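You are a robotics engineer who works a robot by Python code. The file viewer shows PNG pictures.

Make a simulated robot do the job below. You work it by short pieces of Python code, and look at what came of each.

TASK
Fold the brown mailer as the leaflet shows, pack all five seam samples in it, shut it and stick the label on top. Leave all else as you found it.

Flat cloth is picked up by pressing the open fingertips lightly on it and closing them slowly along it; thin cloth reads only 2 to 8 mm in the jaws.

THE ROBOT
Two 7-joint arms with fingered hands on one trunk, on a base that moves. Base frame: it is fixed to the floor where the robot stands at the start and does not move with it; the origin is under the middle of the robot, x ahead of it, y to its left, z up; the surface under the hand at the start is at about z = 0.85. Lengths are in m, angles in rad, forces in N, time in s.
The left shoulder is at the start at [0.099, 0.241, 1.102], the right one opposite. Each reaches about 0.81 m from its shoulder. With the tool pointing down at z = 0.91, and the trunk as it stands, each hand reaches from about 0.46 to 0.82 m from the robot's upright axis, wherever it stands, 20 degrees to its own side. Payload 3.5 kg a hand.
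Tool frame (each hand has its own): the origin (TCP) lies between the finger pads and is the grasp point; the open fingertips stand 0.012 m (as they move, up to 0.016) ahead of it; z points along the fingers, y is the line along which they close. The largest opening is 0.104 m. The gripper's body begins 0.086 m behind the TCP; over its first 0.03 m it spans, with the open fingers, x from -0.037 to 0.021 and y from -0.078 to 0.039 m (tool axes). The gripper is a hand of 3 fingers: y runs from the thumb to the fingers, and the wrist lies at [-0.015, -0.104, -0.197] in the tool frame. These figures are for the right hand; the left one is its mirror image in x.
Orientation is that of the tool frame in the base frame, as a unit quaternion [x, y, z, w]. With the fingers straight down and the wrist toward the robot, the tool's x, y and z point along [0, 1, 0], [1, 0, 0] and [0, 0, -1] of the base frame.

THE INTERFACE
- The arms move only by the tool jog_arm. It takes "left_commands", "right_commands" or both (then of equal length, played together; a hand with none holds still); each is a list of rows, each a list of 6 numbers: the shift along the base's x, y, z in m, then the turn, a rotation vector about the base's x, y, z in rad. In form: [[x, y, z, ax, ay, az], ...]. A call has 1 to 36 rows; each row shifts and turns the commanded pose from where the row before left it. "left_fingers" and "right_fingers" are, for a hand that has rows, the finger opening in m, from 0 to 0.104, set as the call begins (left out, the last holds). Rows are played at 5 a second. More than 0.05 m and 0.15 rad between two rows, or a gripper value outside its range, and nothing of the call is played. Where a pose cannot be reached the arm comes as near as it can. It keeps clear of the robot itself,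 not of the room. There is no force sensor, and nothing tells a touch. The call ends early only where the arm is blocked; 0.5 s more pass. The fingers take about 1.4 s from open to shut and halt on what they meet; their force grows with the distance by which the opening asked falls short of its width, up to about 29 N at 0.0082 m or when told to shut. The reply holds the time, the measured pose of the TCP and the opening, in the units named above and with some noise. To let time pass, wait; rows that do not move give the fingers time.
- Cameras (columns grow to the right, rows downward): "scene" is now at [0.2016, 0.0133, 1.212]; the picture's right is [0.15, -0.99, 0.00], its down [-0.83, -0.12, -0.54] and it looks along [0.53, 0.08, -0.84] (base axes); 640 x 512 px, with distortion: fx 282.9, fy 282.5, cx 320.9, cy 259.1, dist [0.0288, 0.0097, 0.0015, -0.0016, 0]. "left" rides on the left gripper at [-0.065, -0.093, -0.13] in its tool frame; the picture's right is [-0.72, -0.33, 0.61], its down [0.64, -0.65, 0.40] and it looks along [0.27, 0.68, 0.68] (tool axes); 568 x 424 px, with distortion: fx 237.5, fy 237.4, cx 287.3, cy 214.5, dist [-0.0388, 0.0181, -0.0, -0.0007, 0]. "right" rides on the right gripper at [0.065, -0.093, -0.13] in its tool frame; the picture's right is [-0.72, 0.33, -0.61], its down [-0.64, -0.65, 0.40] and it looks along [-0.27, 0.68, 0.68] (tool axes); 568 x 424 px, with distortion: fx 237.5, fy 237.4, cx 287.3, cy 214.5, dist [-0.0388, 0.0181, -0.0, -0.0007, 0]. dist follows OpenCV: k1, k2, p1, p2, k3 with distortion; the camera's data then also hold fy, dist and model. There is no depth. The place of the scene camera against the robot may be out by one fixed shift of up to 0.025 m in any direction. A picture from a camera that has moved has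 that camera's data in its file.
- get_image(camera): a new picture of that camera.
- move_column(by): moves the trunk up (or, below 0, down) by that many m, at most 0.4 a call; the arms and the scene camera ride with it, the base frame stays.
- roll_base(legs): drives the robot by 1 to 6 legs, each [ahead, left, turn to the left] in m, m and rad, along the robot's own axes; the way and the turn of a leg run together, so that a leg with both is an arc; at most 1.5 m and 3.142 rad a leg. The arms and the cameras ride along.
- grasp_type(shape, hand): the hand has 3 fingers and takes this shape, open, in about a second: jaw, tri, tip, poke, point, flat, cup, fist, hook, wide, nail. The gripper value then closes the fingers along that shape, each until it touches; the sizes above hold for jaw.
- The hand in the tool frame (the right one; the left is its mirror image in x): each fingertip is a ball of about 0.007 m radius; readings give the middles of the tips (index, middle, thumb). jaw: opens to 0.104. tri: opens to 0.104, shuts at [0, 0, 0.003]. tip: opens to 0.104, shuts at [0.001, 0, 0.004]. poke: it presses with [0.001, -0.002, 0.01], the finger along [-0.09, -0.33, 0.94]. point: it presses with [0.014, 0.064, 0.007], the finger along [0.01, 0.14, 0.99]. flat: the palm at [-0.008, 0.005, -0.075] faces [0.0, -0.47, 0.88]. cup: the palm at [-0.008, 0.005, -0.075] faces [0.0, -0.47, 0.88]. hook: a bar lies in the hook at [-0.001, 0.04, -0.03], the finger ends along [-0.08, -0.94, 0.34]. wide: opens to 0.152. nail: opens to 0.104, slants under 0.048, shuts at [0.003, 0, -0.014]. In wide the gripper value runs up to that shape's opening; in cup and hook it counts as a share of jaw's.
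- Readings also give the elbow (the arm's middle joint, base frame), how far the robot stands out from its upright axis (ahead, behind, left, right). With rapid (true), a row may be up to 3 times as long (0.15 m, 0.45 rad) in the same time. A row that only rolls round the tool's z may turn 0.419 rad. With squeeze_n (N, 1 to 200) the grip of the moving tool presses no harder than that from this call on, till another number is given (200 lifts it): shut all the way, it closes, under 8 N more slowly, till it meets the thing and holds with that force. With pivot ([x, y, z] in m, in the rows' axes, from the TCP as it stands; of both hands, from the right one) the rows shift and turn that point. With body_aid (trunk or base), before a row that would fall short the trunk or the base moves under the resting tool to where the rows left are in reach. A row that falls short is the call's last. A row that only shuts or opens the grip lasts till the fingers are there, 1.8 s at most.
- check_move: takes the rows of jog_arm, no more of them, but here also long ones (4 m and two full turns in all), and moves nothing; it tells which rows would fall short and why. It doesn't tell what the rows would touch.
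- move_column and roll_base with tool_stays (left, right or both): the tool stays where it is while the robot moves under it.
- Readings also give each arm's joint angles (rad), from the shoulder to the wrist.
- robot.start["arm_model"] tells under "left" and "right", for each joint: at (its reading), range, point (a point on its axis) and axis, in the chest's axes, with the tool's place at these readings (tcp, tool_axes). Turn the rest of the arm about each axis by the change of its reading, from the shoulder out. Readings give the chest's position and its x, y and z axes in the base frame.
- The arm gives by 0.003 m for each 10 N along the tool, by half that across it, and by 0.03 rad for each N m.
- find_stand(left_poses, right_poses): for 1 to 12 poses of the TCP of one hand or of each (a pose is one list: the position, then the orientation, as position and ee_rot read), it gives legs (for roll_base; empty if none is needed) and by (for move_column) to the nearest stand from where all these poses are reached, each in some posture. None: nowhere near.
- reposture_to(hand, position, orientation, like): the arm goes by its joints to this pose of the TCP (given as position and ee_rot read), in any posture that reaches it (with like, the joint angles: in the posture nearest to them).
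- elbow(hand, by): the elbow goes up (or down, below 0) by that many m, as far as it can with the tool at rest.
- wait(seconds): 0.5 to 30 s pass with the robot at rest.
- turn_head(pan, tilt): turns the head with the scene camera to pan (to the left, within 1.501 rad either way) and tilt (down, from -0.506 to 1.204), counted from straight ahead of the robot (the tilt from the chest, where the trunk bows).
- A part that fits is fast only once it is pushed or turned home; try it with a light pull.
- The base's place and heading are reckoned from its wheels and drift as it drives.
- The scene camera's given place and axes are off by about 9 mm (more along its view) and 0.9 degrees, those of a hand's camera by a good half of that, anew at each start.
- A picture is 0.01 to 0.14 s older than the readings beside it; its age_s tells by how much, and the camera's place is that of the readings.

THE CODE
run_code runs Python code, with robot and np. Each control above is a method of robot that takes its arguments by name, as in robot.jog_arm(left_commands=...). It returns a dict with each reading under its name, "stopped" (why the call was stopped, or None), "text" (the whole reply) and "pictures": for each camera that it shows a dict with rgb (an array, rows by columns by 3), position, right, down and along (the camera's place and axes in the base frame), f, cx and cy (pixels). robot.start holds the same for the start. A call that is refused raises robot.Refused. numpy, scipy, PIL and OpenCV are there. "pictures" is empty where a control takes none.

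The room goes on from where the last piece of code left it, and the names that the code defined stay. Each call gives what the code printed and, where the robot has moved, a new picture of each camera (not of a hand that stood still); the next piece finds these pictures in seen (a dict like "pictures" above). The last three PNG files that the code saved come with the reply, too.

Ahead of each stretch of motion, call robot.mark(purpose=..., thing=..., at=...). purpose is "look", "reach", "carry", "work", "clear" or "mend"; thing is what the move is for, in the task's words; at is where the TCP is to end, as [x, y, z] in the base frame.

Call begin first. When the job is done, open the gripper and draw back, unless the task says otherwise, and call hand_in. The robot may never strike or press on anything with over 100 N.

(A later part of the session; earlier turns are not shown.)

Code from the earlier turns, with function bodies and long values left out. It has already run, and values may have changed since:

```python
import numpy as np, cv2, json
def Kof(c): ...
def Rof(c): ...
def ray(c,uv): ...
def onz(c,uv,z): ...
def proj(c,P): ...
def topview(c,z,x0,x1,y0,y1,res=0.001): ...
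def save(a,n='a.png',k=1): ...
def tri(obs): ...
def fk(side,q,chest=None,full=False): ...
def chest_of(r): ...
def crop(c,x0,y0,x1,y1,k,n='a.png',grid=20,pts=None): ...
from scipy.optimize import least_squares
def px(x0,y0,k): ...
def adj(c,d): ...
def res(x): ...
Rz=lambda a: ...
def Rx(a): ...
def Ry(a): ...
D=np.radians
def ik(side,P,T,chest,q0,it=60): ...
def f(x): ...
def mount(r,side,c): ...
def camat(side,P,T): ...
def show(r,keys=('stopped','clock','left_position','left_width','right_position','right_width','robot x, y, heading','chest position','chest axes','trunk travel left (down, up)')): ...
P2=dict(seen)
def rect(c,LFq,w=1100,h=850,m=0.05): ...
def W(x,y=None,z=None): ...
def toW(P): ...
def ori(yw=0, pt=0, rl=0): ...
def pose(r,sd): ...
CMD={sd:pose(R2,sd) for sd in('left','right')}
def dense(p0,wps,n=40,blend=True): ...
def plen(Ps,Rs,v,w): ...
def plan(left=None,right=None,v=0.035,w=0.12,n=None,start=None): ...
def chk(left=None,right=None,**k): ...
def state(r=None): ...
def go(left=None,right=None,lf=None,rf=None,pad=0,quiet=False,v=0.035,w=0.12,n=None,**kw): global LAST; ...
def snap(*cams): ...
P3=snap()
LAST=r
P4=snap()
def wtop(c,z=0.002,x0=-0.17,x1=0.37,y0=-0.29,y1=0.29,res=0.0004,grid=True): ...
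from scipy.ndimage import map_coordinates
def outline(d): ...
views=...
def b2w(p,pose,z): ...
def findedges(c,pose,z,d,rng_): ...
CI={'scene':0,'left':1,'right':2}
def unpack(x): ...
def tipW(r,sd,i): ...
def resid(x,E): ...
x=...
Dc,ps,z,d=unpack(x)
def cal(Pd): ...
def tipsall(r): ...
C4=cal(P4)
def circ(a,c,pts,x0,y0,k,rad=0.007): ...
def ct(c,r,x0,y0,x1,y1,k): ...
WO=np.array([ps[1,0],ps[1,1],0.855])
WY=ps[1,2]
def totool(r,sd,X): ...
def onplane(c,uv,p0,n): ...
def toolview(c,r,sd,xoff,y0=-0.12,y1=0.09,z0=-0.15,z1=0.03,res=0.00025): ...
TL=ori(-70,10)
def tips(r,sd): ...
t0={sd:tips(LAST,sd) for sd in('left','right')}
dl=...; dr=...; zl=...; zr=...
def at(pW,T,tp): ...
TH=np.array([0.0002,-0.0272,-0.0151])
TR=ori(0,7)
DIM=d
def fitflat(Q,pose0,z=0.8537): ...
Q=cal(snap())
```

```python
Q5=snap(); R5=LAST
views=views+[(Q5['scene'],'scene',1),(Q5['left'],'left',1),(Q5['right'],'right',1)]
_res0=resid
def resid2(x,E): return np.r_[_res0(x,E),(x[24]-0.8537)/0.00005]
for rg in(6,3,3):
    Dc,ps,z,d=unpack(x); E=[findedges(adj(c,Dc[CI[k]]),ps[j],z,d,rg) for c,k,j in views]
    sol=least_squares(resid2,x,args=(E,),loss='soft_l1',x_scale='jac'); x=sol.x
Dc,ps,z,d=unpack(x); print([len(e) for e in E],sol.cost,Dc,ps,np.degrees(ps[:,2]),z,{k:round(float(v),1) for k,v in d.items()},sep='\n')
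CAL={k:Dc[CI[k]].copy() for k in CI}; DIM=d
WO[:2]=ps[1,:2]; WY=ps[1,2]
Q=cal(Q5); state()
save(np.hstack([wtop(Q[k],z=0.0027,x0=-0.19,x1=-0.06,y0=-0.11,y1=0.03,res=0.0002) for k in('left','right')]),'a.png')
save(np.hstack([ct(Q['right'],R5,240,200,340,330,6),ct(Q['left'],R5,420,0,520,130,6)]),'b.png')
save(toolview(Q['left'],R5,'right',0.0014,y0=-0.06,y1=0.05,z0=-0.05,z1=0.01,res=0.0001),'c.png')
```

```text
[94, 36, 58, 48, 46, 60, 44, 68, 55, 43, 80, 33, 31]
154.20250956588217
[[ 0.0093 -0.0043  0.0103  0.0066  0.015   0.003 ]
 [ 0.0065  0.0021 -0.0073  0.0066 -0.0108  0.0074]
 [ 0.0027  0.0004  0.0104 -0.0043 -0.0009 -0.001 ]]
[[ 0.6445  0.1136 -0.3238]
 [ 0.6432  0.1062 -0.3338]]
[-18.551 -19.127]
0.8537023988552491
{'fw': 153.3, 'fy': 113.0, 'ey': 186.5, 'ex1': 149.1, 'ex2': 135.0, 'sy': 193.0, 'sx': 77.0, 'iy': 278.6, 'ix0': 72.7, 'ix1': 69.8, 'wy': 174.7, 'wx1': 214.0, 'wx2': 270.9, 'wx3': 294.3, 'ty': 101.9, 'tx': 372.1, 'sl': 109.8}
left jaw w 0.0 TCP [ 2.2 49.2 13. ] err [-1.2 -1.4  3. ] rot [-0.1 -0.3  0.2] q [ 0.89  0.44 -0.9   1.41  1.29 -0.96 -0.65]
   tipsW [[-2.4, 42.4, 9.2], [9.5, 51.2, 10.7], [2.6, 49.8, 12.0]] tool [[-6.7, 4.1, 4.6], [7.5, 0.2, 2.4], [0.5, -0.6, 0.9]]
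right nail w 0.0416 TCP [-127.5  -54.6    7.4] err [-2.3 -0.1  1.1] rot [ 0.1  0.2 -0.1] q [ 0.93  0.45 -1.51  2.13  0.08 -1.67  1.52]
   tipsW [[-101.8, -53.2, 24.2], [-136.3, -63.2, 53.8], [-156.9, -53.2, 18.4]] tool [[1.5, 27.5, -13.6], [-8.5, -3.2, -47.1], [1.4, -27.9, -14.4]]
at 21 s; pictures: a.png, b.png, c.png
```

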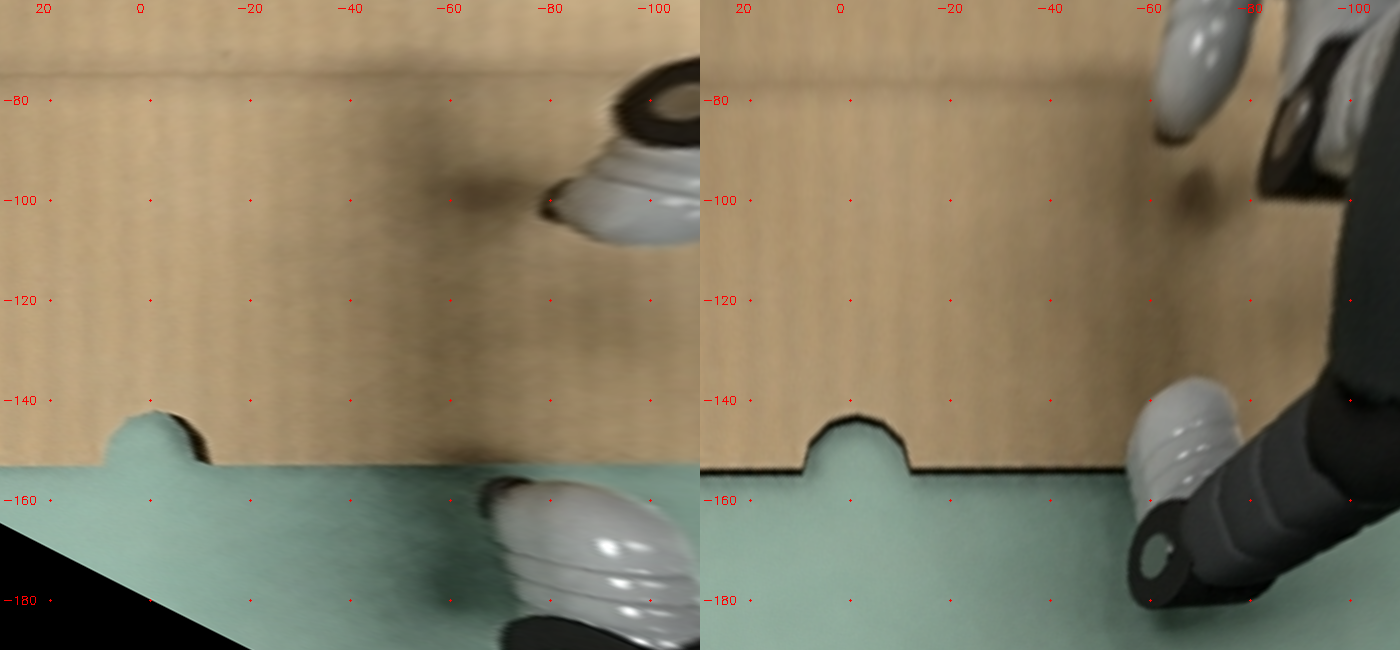

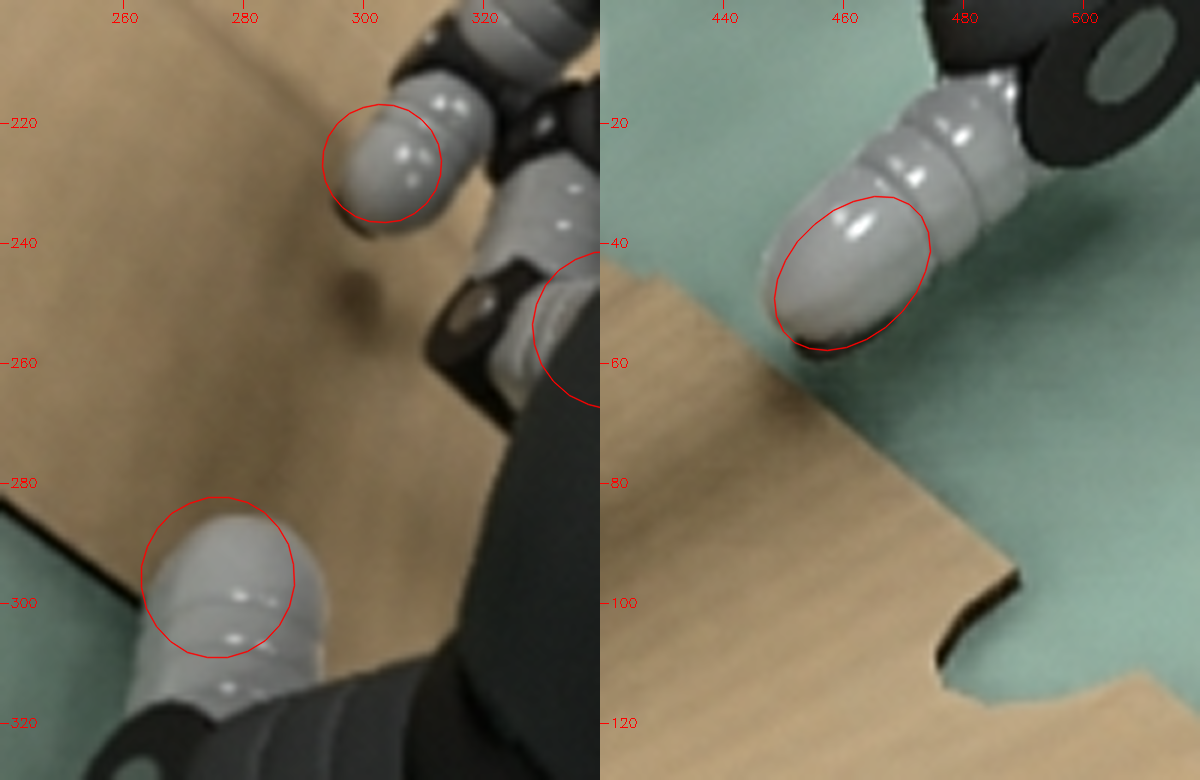

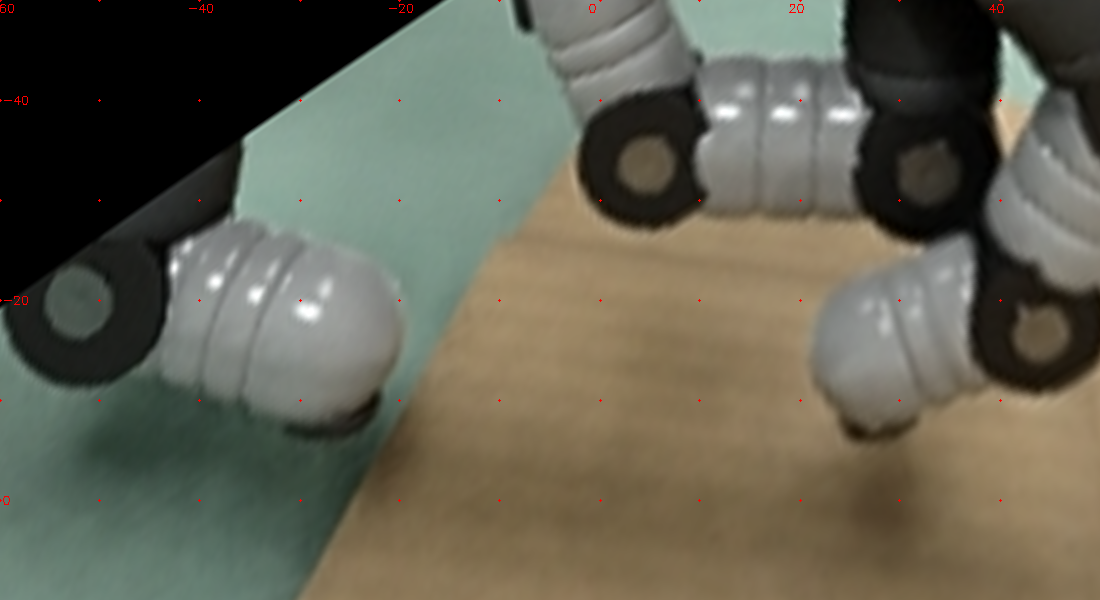

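```python
TH=np.array([0.001,-0.0277,-0.0147]); TR=ori(0,4)
robot.mark(purpose="work", thing="brown mailer's front wall", at=at([-0.150,-0.055,0.004],TR,TH)[0].tolist())
go(right=[at([-0.164,-0.055,0.012],TR,TH),at([-0.164,-0.055,0.004],TR,TH)],left=(CMD['left'][0]-[0,0,0.001],CMD['left'][1]),v=0.008)
go(right=at([-0.150,-0.055,0.004],TR,TH),v=0.003)
Q=cal(snap())
save(np.hstack([crop(Q['right'],180,180,380,380,4,None),crop(Q['left'],368,0,568,200,4,None)]))
save(np.hstack([wtop(Q[k],z=0.0027,x0=-0.19,x1=-0.06,y0=-0.11,y1=0.03,res=0.0002) for k in('left','right')]),'b.png')
```

```text
left jaw w 0.0 TCP [ 2.3 49.1 13. ] err [-1.2 -1.5  4. ] rot [-0.1 -0.3  0.2] q [ 0.89  0.44 -0.9   1.41  1.29 -0.96 -0.65]
   tipsW [[-2.3, 42.3, 9.2], [9.5, 51.1, 10.7], [2.6, 49.7, 12.0]] tool [[-6.7, 4.1, 4.6], [7.5, 0.2, 2.4], [0.5, -0.6, 0.9]]
right nail w 0.0417 TCP [-135.8  -54.    -7.1] err [-0.4  2.   1.6] rot [ 0.1  0.2 -0.1] q [ 0.91  0.46 -1.5   2.11  0.11 -1.65  1.51]
   tipsW [[-109.2, -52.6, 8.3], [-142.1, -62.5, 39.7], [-164.6, -52.6, 5.4]] tool [[1.5, 27.5, -13.6], [-8.5, -3.2, -47.1], [1.4, -27.9, -14.4]]
left jaw w 0.0 TCP [ 2.4 49.2 13. ] err [-1.1 -1.5  4. ] rot [-0.1 -0.3  0.2] q [ 0.89  0.44 -0.9   1.41  1.29 -0.96 -0.65]
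   tipsW [[-2.2, 42.3, 9.2], [9.6, 51.2, 10.7], [2.7, 49.7, 12.0]] tool [[-6.7, 4.1, 4.6], [7.5, 0.2, 2.4], [0.5, -0.6, 0.9]]
right nail w 0.0408 TCP [-124.   -55.2   -4.6] err [-2.7  0.8  4.1] rot [0.2 0.2 0.2] q [ 0.92  0.46 -1.48  2.08  0.13 -1.62  1.49]
   tipsW [[-97.5, -53.7, 10.8], [-130.3, -63.9, 42.1], [-153.0, -54.0, 7.3]] tool [[1.5, 27.5, -13.6], [-8.5, -3.2, -47.1], [1.4, -28.1, -13.8]]
at 23 s; pictures: scene, right, a.png, b.png
```

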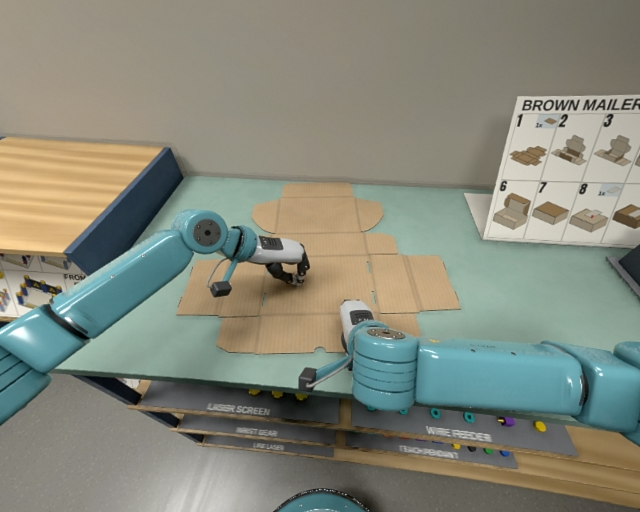

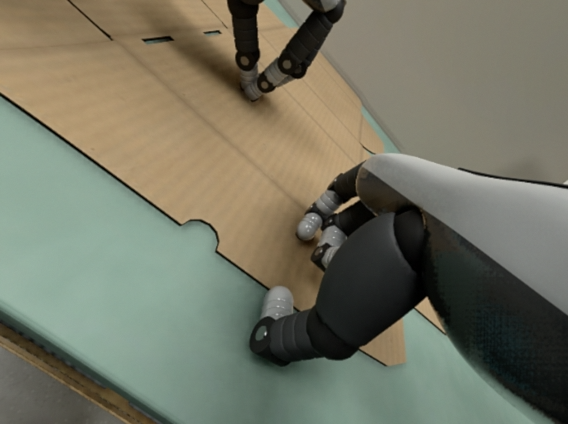

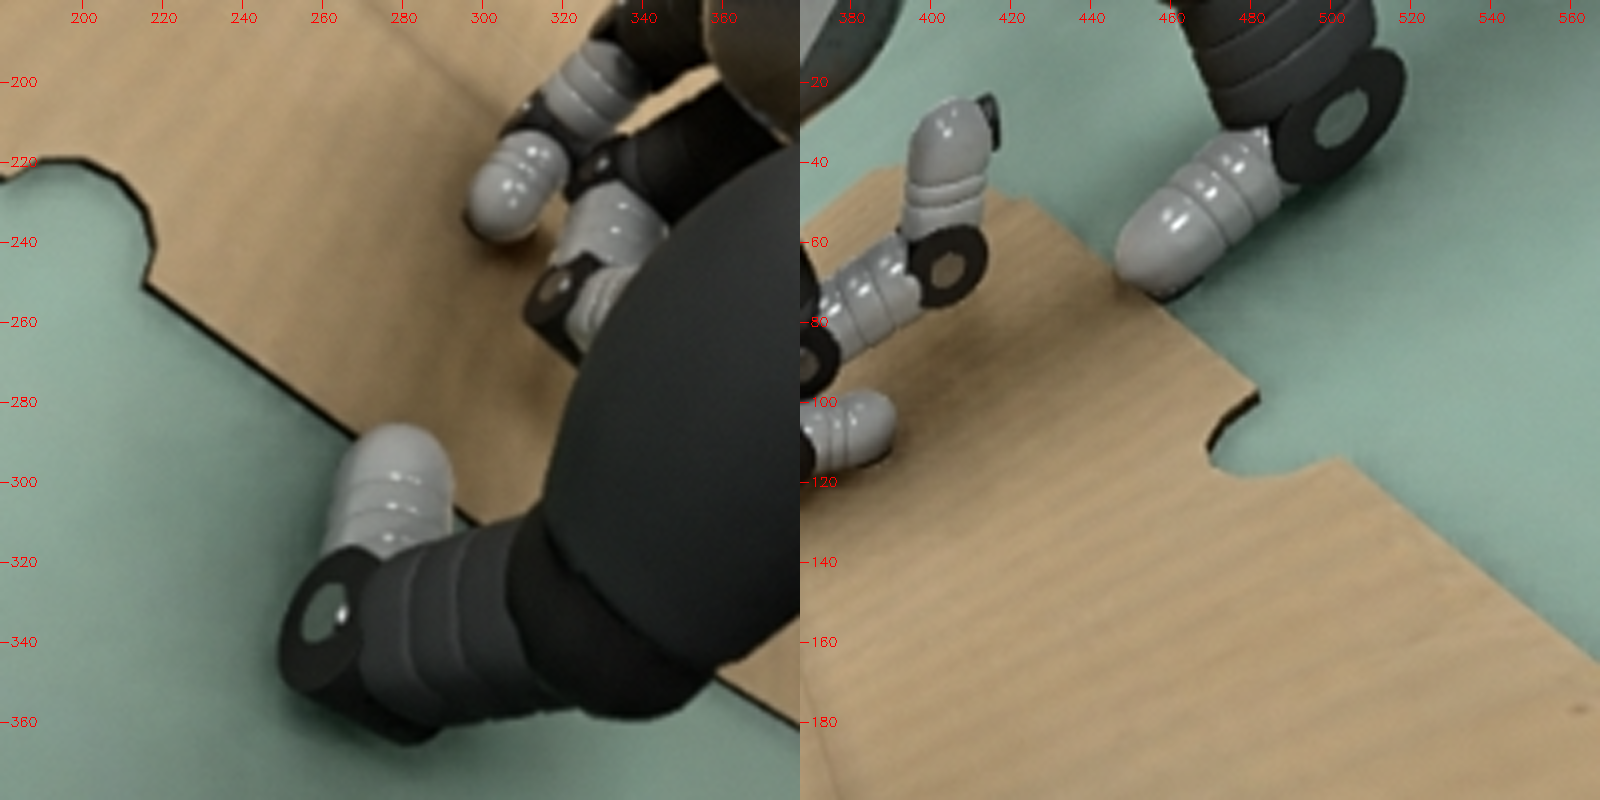

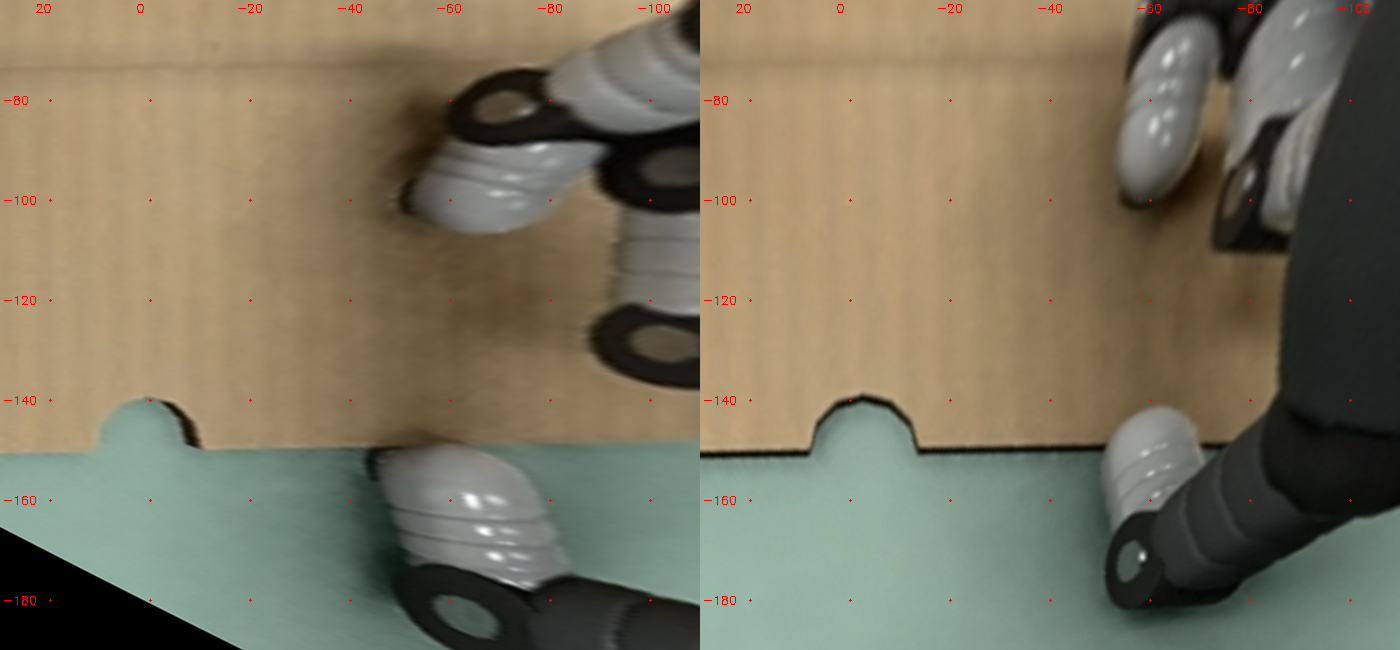

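```python
robot.mark(purpose="work", thing="brown mailer's front wall", at=at([-0.148,-0.055,0.018],TR,TH)[0].tolist())
go(right=[at([-0.1495,-0.055,0.009],TR,TH),at([-0.148,-0.055,0.017],TR,TH)],v=0.003)
Q=cal(snap())
save(np.hstack([crop(Q['right'],180,180,380,380,4,None),crop(Q['left'],368,0,568,200,4,None)]))
save(np.hstack([wtop(Q[k],z=0.0027,x0=-0.19,x1=-0.06,y0=-0.11,y1=0.03,res=0.0002) for k in('left','right')]),'b.png')
```

```text
left jaw w 0.0 TCP [ 4.2 49.9 13.7] err [ 0.7 -0.7  4.7] rot [-0.1 -0.3  0.2] q [ 0.89  0.44 -0.9   1.41  1.29 -0.96 -0.65]
   tipsW [[-0.4, 43.1, 9.9], [11.5, 51.9, 11.4], [4.5, 50.5, 12.7]] tool [[-6.7, 4.1, 4.6], [7.5, 0.2, 2.4], [0.5, -0.6, 0.9]]
right nail w 0.0419 TCP [-120.7  -56.9    4.6] err [-1.3 -0.9  0.3] rot [ 0.   0.1 -0. ] q [ 0.95  0.46 -1.48  2.09  0.16 -1.64  1.49]
   tipsW [[-94.2, -55.4, 20.1], [-127.1, -65.4, 51.4], [-149.7, -55.4, 17.4]] tool [[1.5, 27.5, -13.6], [-8.5, -3.2, -47.1], [1.5, -28.1, -14.8]]
at 25 s; pictures: scene, right, a.png, b.png
```

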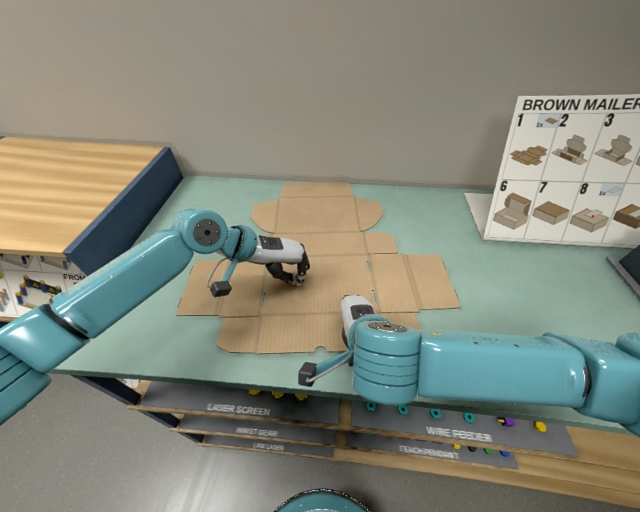

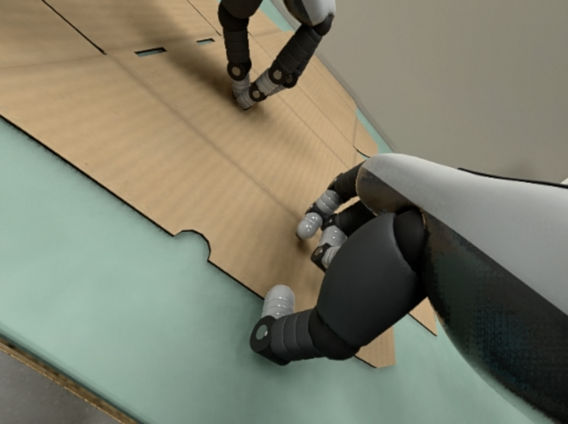

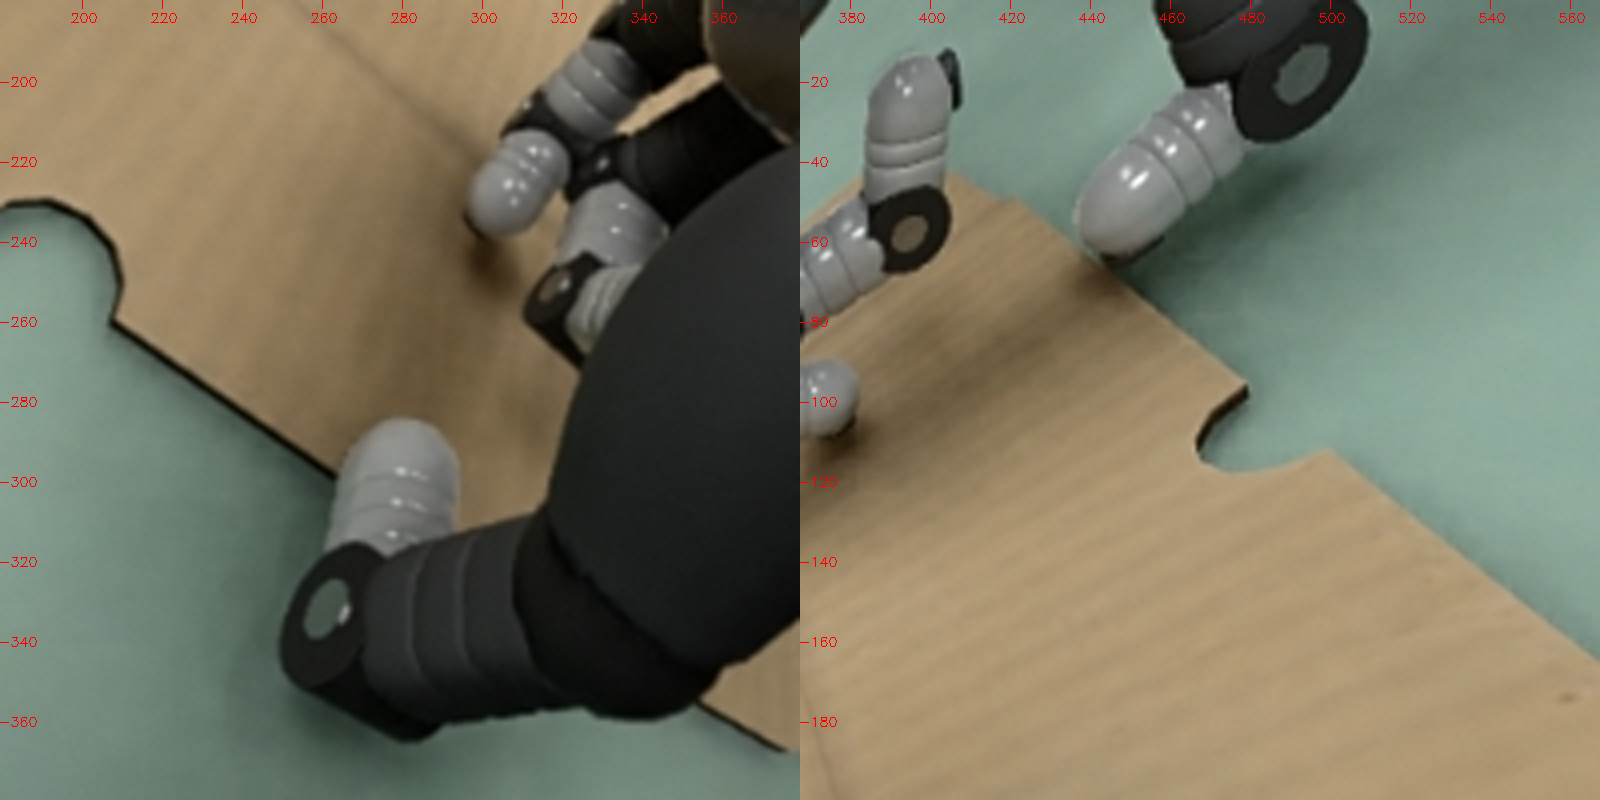

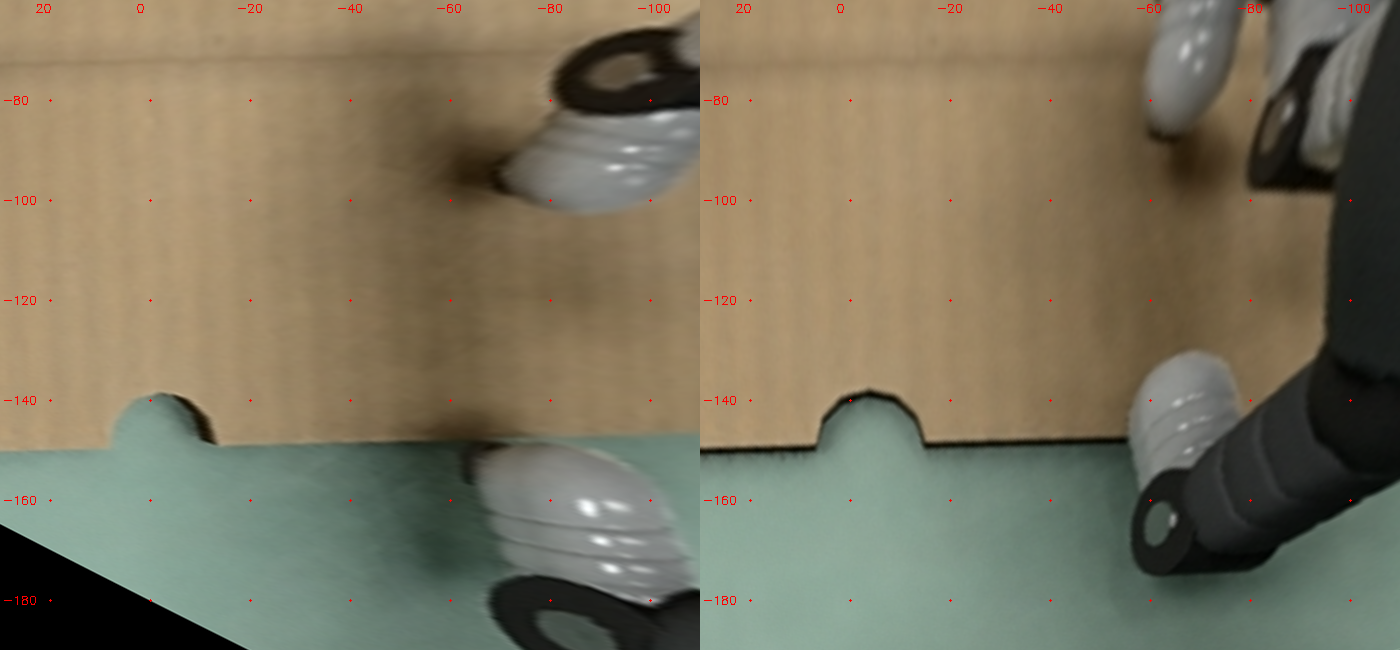

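```python
TR=ori(0,4)
robot.mark(purpose="mend", thing="brown mailer's front wall", at=at([-0.150,0.042,0.018],TR,TH)[0].tolist())
go(right=[at([-0.165,-0.03,0.02],TR,TH),at([-0.165,0.042,0.018],TR,TH),at([-0.163,0.042,0.005],TR,TH)],left=(CMD['left'][0]-[0,0,0.001],CMD['left'][1]),v=0.02)
go(right=at([-0.1495,0.042,0.005],TR,TH),v=0.003)
Q=cal(snap())
save(np.hstack([wtop(Q[k],z=0.0027,x0=-0.19,x1=-0.06,y0=-0.04,y1=0.1,res=0.0002) for k in('left','right')]),'b.png')
save(toolview(Q['left'],LAST,'right',0.0014,y0=-0.06,y1=0.05,z0=-0.05,z1=0.01,res=0.0001),'c.png')
```

```text
left jaw w 0.0 TCP [ 4.2 49.9 13.6] err [ 0.7 -0.7  5.6] rot [-0.3 -0.2  0.2] q [ 0.89  0.44 -0.9   1.41  1.29 -0.96 -0.65]
   tipsW [[-0.4, 43.0, 9.8], [11.6, 51.0, 10.6], [4.5, 50.5, 12.6]] tool [[-6.7, 4.1, 4.6], [7.3, 1.0, 3.3], [0.5, -0.6, 0.9]]
right nail w 0.0419 TCP [-134.6   40.6   -6.6] err [-0.3 -0.4  1.1] rot [-0.1 -0.  -0. ] q [ 0.92  0.13 -1.52  1.86  0.1  -1.72  1.53]
   tipsW [[-108.1, 42.1, 8.9], [-141.1, 32.2, 40.2], [-164.0, 42.8, 6.3]] tool [[1.5, 27.5, -13.6], [-8.5, -3.2, -47.1], [2.2, -28.4, -14.9]]
left jaw w 0.0 TCP [ 4.3 49.8 13.6] err [ 0.9 -0.8  5.6] rot [-0.2 -0.3  0.2] q [ 0.89  0.44 -0.9   1.41  1.29 -0.96 -0.65]
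   tipsW [[-0.3, 43.0, 9.8], [11.7, 50.9, 10.6], [4.7, 50.4, 12.6]] tool [[-6.7, 4.1, 4.6], [7.3, 1.0, 3.3], [0.5, -0.6, 0.9]]
right nail w 0.0412 TCP [-123.4   41.4   -5.7] err [-2.6  0.4  2. ] rot [0.1 0.1 0.2] q [ 0.94  0.13 -1.51  1.83  0.13 -1.69  1.52]
   tipsW [[-96.9, 43.0, 9.7], [-129.8, 32.8, 41.1], [-152.9, 43.2, 7.4]] tool [[1.5, 27.5, -13.6], [-8.5, -3.2, -47.1], [1.9, -28.5, -15.0]]
at 28 s; pictures: scene, right, b.png, c.png
```

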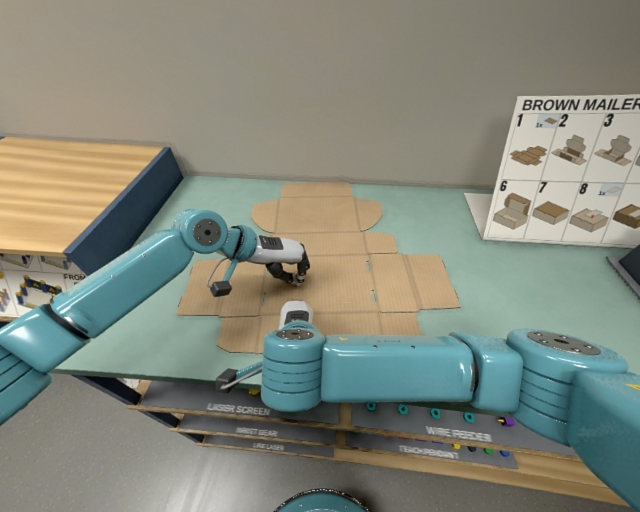

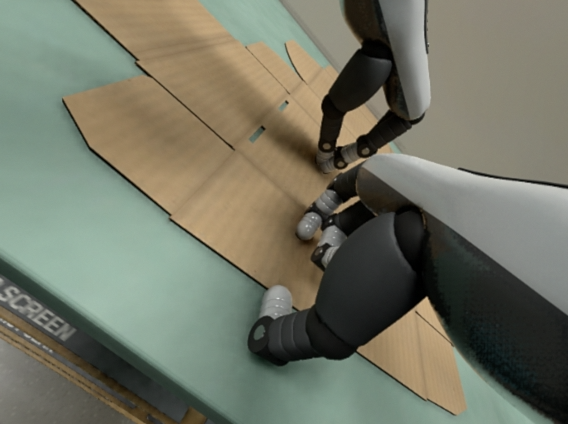

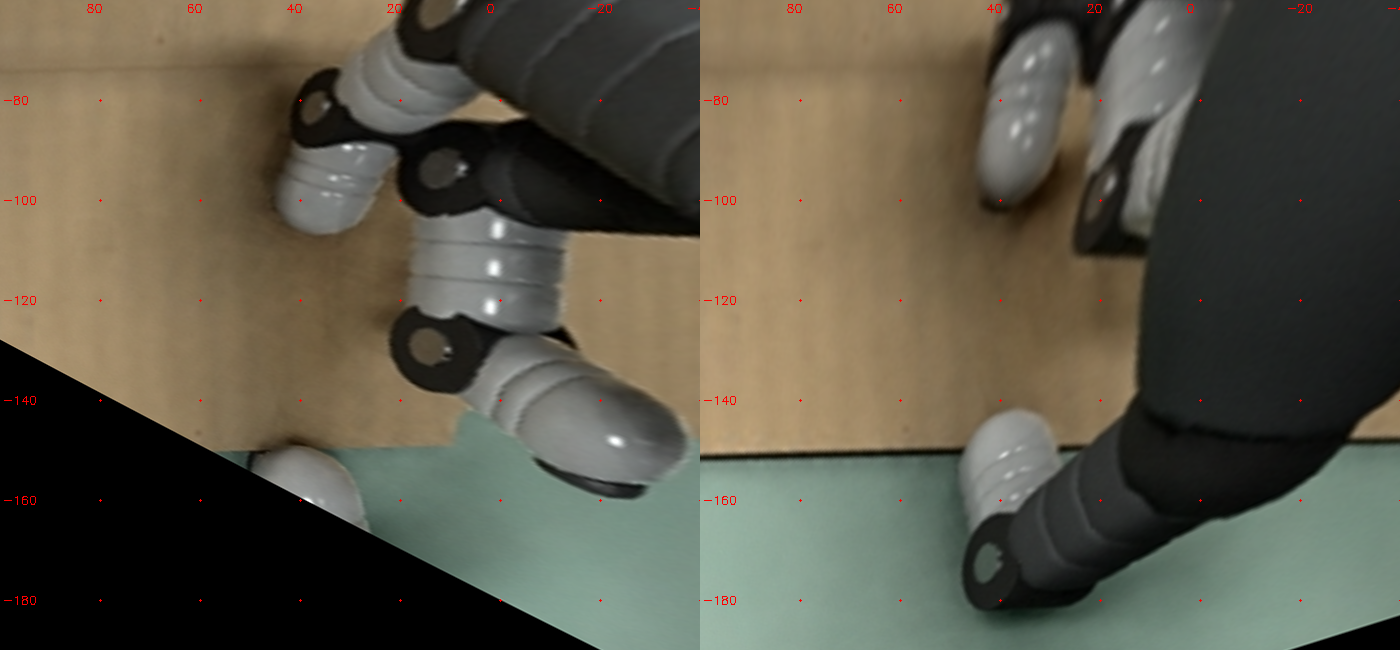

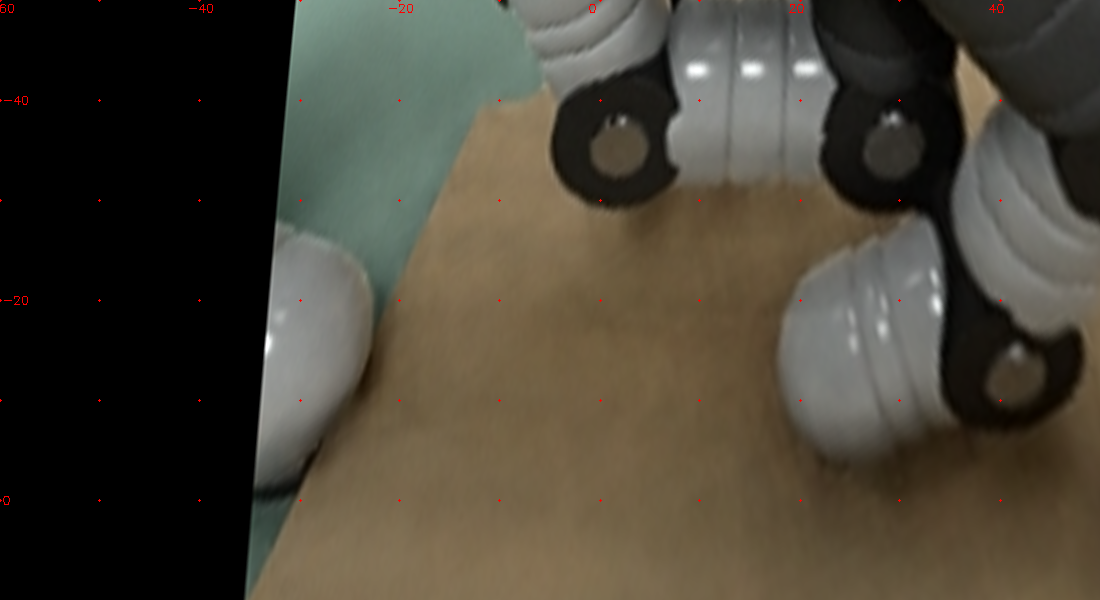

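```python
go(right=[at([-0.1475,0.042,0.005],TR,TH),at([-0.1475,0.042,0.009],TR,TH),at([-0.1462,0.042,0.018],TR,TH)],v=0.002)
Q=cal(snap())
save(np.hstack([wtop(Q[k],z=0.0027,x0=-0.19,x1=-0.06,y0=-0.04,y1=0.1,res=0.0002) for k in('left','right')]),'b.png')
```

```text
left jaw w 0.0 TCP [ 3.7 49.4 13.3] err [ 0.3 -1.2  5.3] rot [-0.2 -0.3  0.2] q [ 0.89  0.44 -0.9   1.41  1.29 -0.96 -0.65]
   tipsW [[-0.9, 42.6, 9.5], [11.2, 50.5, 10.3], [4.1, 50.0, 12.3]] tool [[-6.7, 4.1, 4.6], [7.3, 1.0, 3.3], [0.5, -0.6, 0.9]]
right nail w 0.0414 TCP [-117.6   40.7    6.5] err [-0.  -0.3  1.2] rot [ 0.1  0.1 -0. ] q [ 0.96  0.13 -1.49  1.84  0.14 -1.71  1.5 ]
   tipsW [[-91.6, 41.6, 22.0], [-123.9, 32.1, 53.3], [-146.9, 41.8, 19.0]] tool [[0.9, 27.0, -13.7], [-8.5, -3.2, -47.1], [1.1, -28.4, -14.4]]
at 31 s; pictures: scene, right, b.png
```

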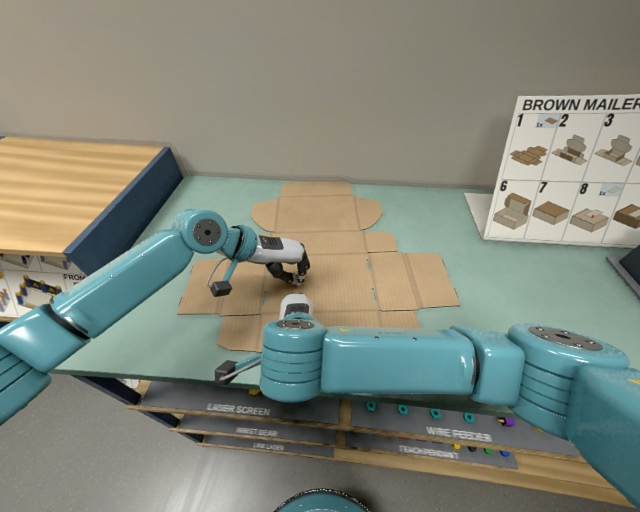

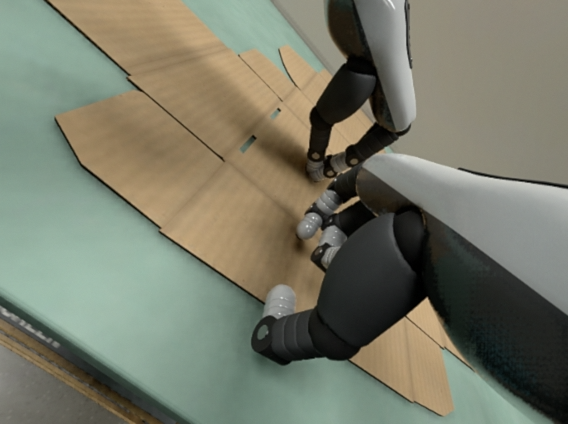

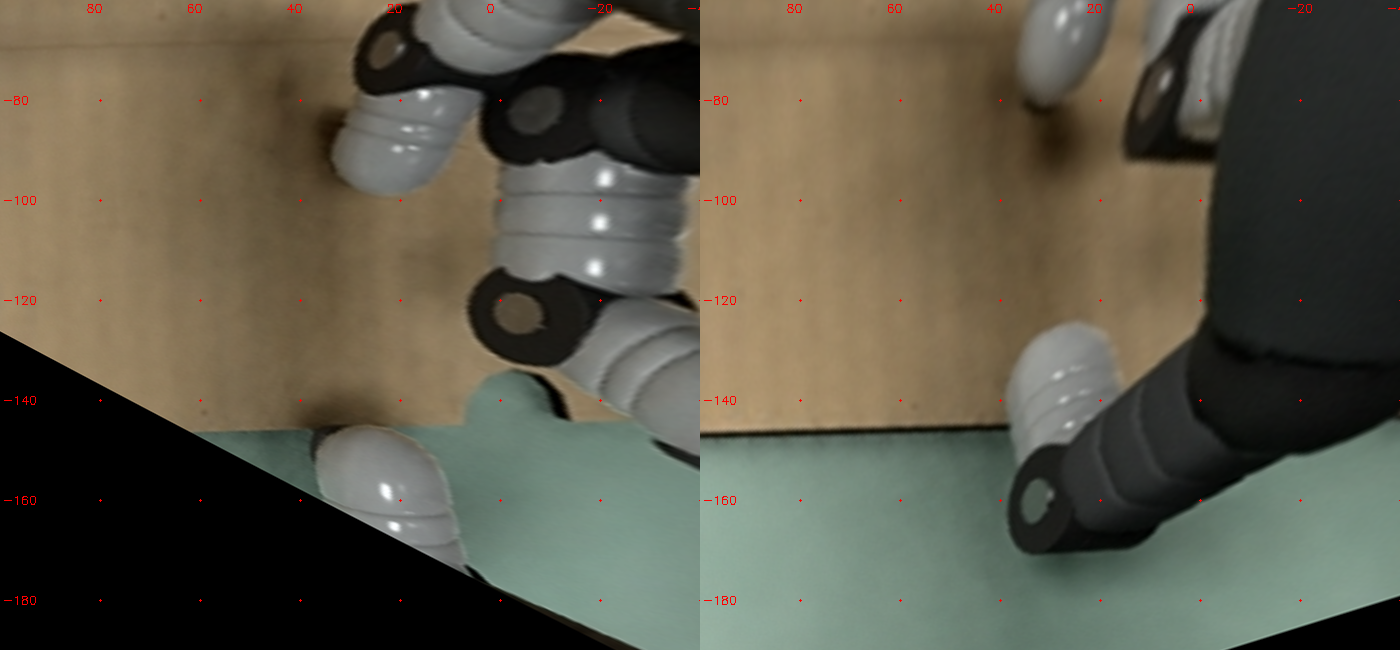

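```python
pb=fitflat(Q,[*W(0.008,0,0)[:2],WY+D(1.5)])
def edgepts(c,p0,p1,n=40,rng_=6):
    # light top face -> darker front face
    out=[]; im=c['rgb'].astype(float)
    for t in np.linspace(0,1,n):
        Pt=p0+t*(p1-p0); A=proj(c,Pt)[0]; B=proj(c,Pt+0.005*(p1-p0)/np.linalg.norm(p1-p0))[0]-A; Cc=proj(c,Pt-0.005*np.array([.909,-.416,0]))[0]-A
        if not(12<A[0]<im.shape[1]-12 and 12<A[1]<im.shape[0]-12): continue
        nn=np.array([-B[1],B[0]])/np.linalg.norm(B); nn*=np.sign(nn@Cc); ss=np.arange(-rng_,rng_,0.25); Qq=A+ss[:,None]*nn
        col=np.stack([map_coordinates(im[...,k],[Qq[:,1],Qq[:,0]],order=1) for k in range(3)],1)
        if not(col[0,1]-col[0,0]>12 and col[0,1]>col[0,2]+3 and col[0,1]>110): continue
        g=-np.gradient(col[:,1]); k=np.argmax(g)
        if g[k]<4: continue
        out.append(onz(c,A+ss[k]*nn,0.8515)[0])
    return np.array(out)
e0=np.array([0.635,0.597,0.851]); e1=np.array([0.19,-0.37,0.851])
allp=[]
for nm,c in(('s4',cal(P4)['scene']),('s2',cal(P2)['scene']),('r4',cal(P4)['right']),('l2',cal(P2)['left']),('rQ',Q['right'])):
    p=edgepts(c,e0,e1,120,9)
    if len(p)>3:
        nn=p[:,:2]@[.909,-.416]; tt=p[:,:2]@[.416,.909]; med=np.median(nn); ok=abs(nn-med)<0.005
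        print(nm,ok.sum(),tt[ok].min().round(2),tt[ok].max().round(2),np.polyfit(tt[ok],nn[ok],1),med); allp.append(np.c_[tt,nn][ok])
allp=np.vstack(allp); pf=np.polyfit(allp[:,0],allp[:,1],1); print(pf)
save(topview(cal(P3)['scene'],0.851,0.0,0.9,-0.95,0.1,0.0008))
```

```text
[67, 24, 52] 0.35 [9.1 0.8] 1.54
s4 72 -0.11 0.81 [0.0012 0.328 ] 0.3285124137597774
s2 39 -0.16 0.19 [0.0018 0.3275] 0.3276124463720438
r4 26 0.23 0.46 [0.0012 0.3297] 0.330144212380789
l2 38 0.48 0.81 [0.0013 0.3291] 0.32999949798365347
rQ 7 0.41 0.47 [-0.0205  0.3386] 0.3299969968691546
[0.0025 0.328 ]
at 31 s; pictures: a.png
```

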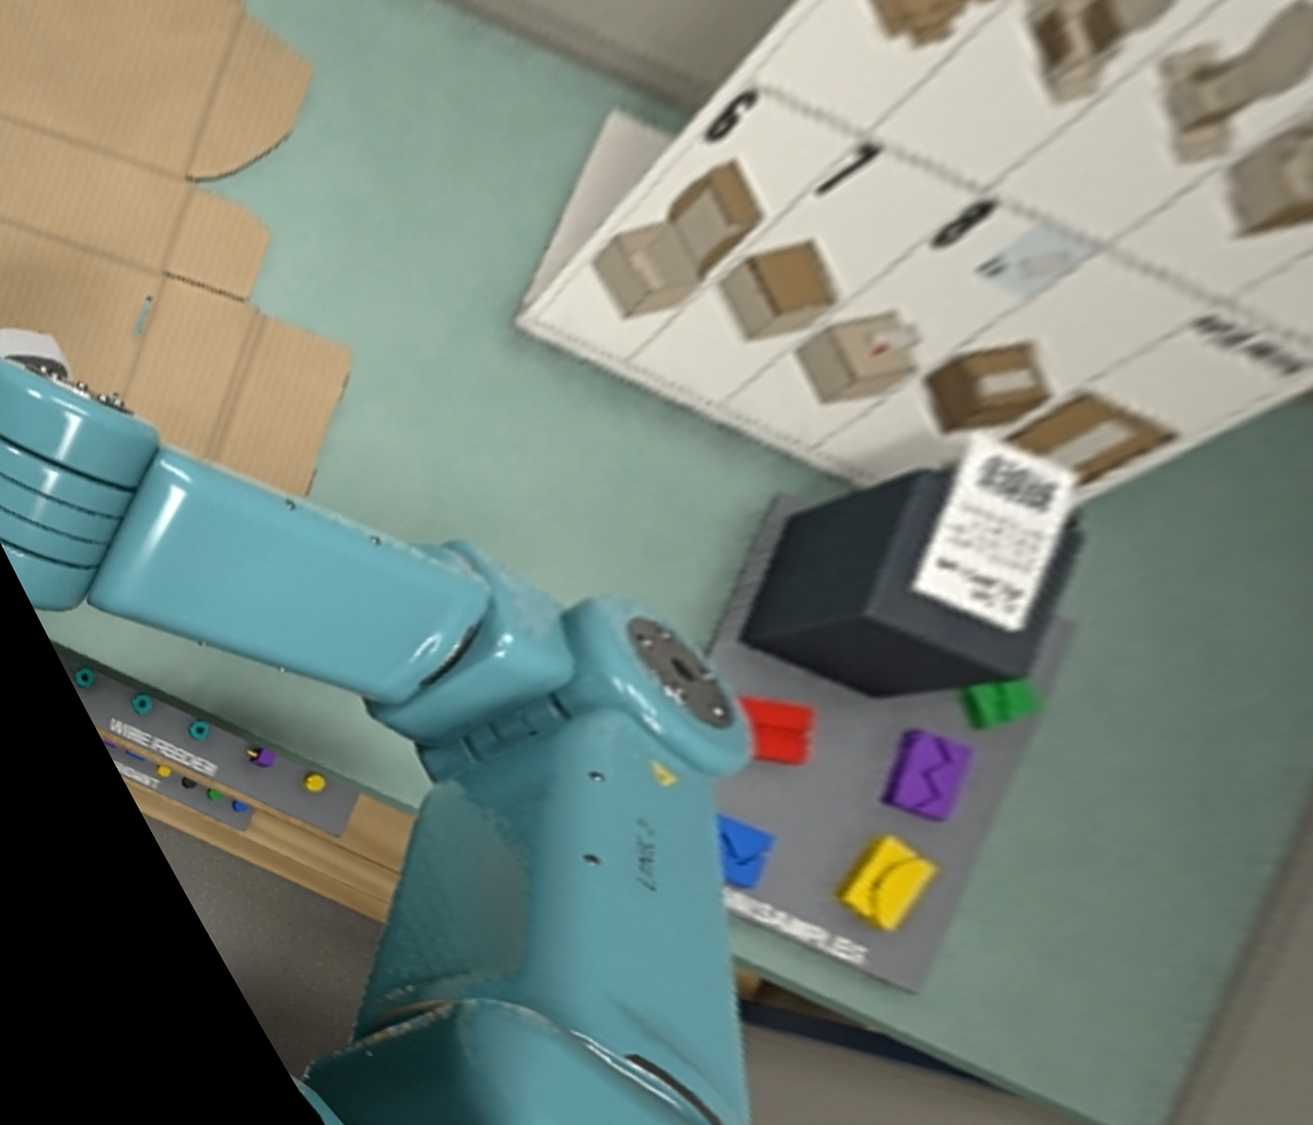

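```python
WO[:2]=pb[:2]; WY=pb[2]
def oz(z,y):
    z=np.array(z,float); z/=np.linalg.norm(z); y=np.array(y,float); y-=z*(y@z); y/=np.linalg.norm(y)
    return Rz(WY)@np.c_[np.cross(y,z),y,z]
def palmup(yw,dn): 
    return oz([np.cos(D(yw))*np.cos(D(dn)),np.sin(D(yw))*np.cos(D(dn)),-np.sin(D(dn))],[0,0,-1])
FT={'right':np.array([-0.0025,0.059,0.0035]),'left':np.array([0.0025,0.059,0.0035])}
def aboutY(T,a): return Rz(WY)@Ry(D(a))@Rz(-WY)@T
def aboutX(T,a): return Rz(WY)@Rx(D(a))@Rz(-WY)@T
def follow(side,wps,q=None,chest=None,verbose=True):
    q=np.array(LAST[side+'_joint angles']) if q is None else q; chest=chest or chest_of(LAST); prev=fk(side,q,chest)
    for wp in wps:
        Ps,Rs=dense(prev,[wp],8); em=0
        for P,T in zip(Ps[1:],Rs[1:].as_matrix()): q,e=ik(side,P,T,chest,q,25); em=max(em,e)
        prev=wp; pts=fk(side,q,chest,True)[2]
        if verbose: print(q.round(2),round(em,4),'elbow',toW(pts[3]).round(2),'wrist',toW(pts[5]).round(2))
    return q
sh=np.array([-0.086,0,0])
def A(p,T,sd='right'): return at(np.array(p)+sh,T,FT[sd])
seq=[(W(-0.06,-0.12,0.10),ori(10,10,30)),A([0.17,-0.24,0.08],palmup(60,15)),A([0.19,-0.2,0.017],palmup(60,10)),A([0.225,-0.135,0.017],palmup(60,10)),
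     A([0.18,-0.125,0.09],oz([0.45,0.88,-0.1],[0.65,0,-0.75])),A([0.085,-0.10,0.10],oz([0.1,0.8,-0.6],[1,0,0])),A([0.05,-0.10,0.09],oz([0.25,0.75,-0.6],[1,0,0]))]
follow('right',seq)
for k in(2,4,7): chk(right=seq[:k],v=0.15,w=0.4)
chk(left=[(W(-0.069,0.02,0.03),ori(-90)),(W(-0.069,0.02,0.01),ori(-90)),(W(-0.155,0.02,0.01),ori(-90))],right=seq[:2],v=0.1,w=0.3)
```

```text
[ 1.02  0.99 -1.22  2.07  0.74 -0.65  1.16] 0.0001 elbow [-0.34 -0.47  0.26] wrist [-0.17 -0.25  0.24]
[ 1.2   0.73 -0.96  1.18  1.61 -1.2   2.32] 0.0 elbow [-0.28 -0.42  0.27] wrist [-0.   -0.36  0.29]
[ 1.1   0.59 -0.95  1.01  1.63 -1.04  2.16] 0.0002 elbow [-0.27 -0.38  0.24] wrist [ 0.01 -0.34  0.21]
[ 1.2   0.36 -0.98  0.77  1.59 -1.01  2.15] 0.0002 elbow [-0.23 -0.32  0.25] wrist [ 0.04 -0.28  0.21]
[ 0.99  0.74 -1.08  1.71  0.86 -0.65  2.57] 0.0001 elbow [-0.31 -0.42  0.23] wrist [-0.09 -0.24  0.23]
[ 0.99  0.99 -1.34  2.04  0.38 -0.41  1.89] 0.0 elbow [-0.35 -0.47  0.26] wrist [-0.18 -0.25  0.2 ]
[ 0.65  0.96 -1.14  2.2  -0.08 -0.63  2.08] 0.0 elbow [-0.39 -0.46  0.21] wrist [-0.24 -0.23  0.18]
every row is in reach
right fingertips at the last pose, as now bent (base frame): [[0.655, -0.159, 0.967], [0.631, -0.167, 1.005], [0.665, -0.15, 1.02]]
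every row is in reach
right fingertips at the last pose, as now bent (base frame): [[0.737, -0.077, 0.903], [0.71, -0.088, 0.939], [0.743, -0.071, 0.957]]
every row is in reach
right fingertips at the last pose, as now bent (base frame): [[0.552, 0.026, 0.95], [0.508, 0.013, 0.957], [0.504, 0.051, 0.942]]
every row is in reach
left fingertips at the last pose, as now bent (base frame): [[0.503, 0.168, 0.857], [0.517, 0.166, 0.859], [0.51, 0.171, 0.86]]
right fingertips at the last pose, as now bent (base frame): [[0.655, -0.159, 0.967], [0.631, -0.167, 1.005], [0.665, -0.15, 1.02]]
at 31 s; pictures: scene
```

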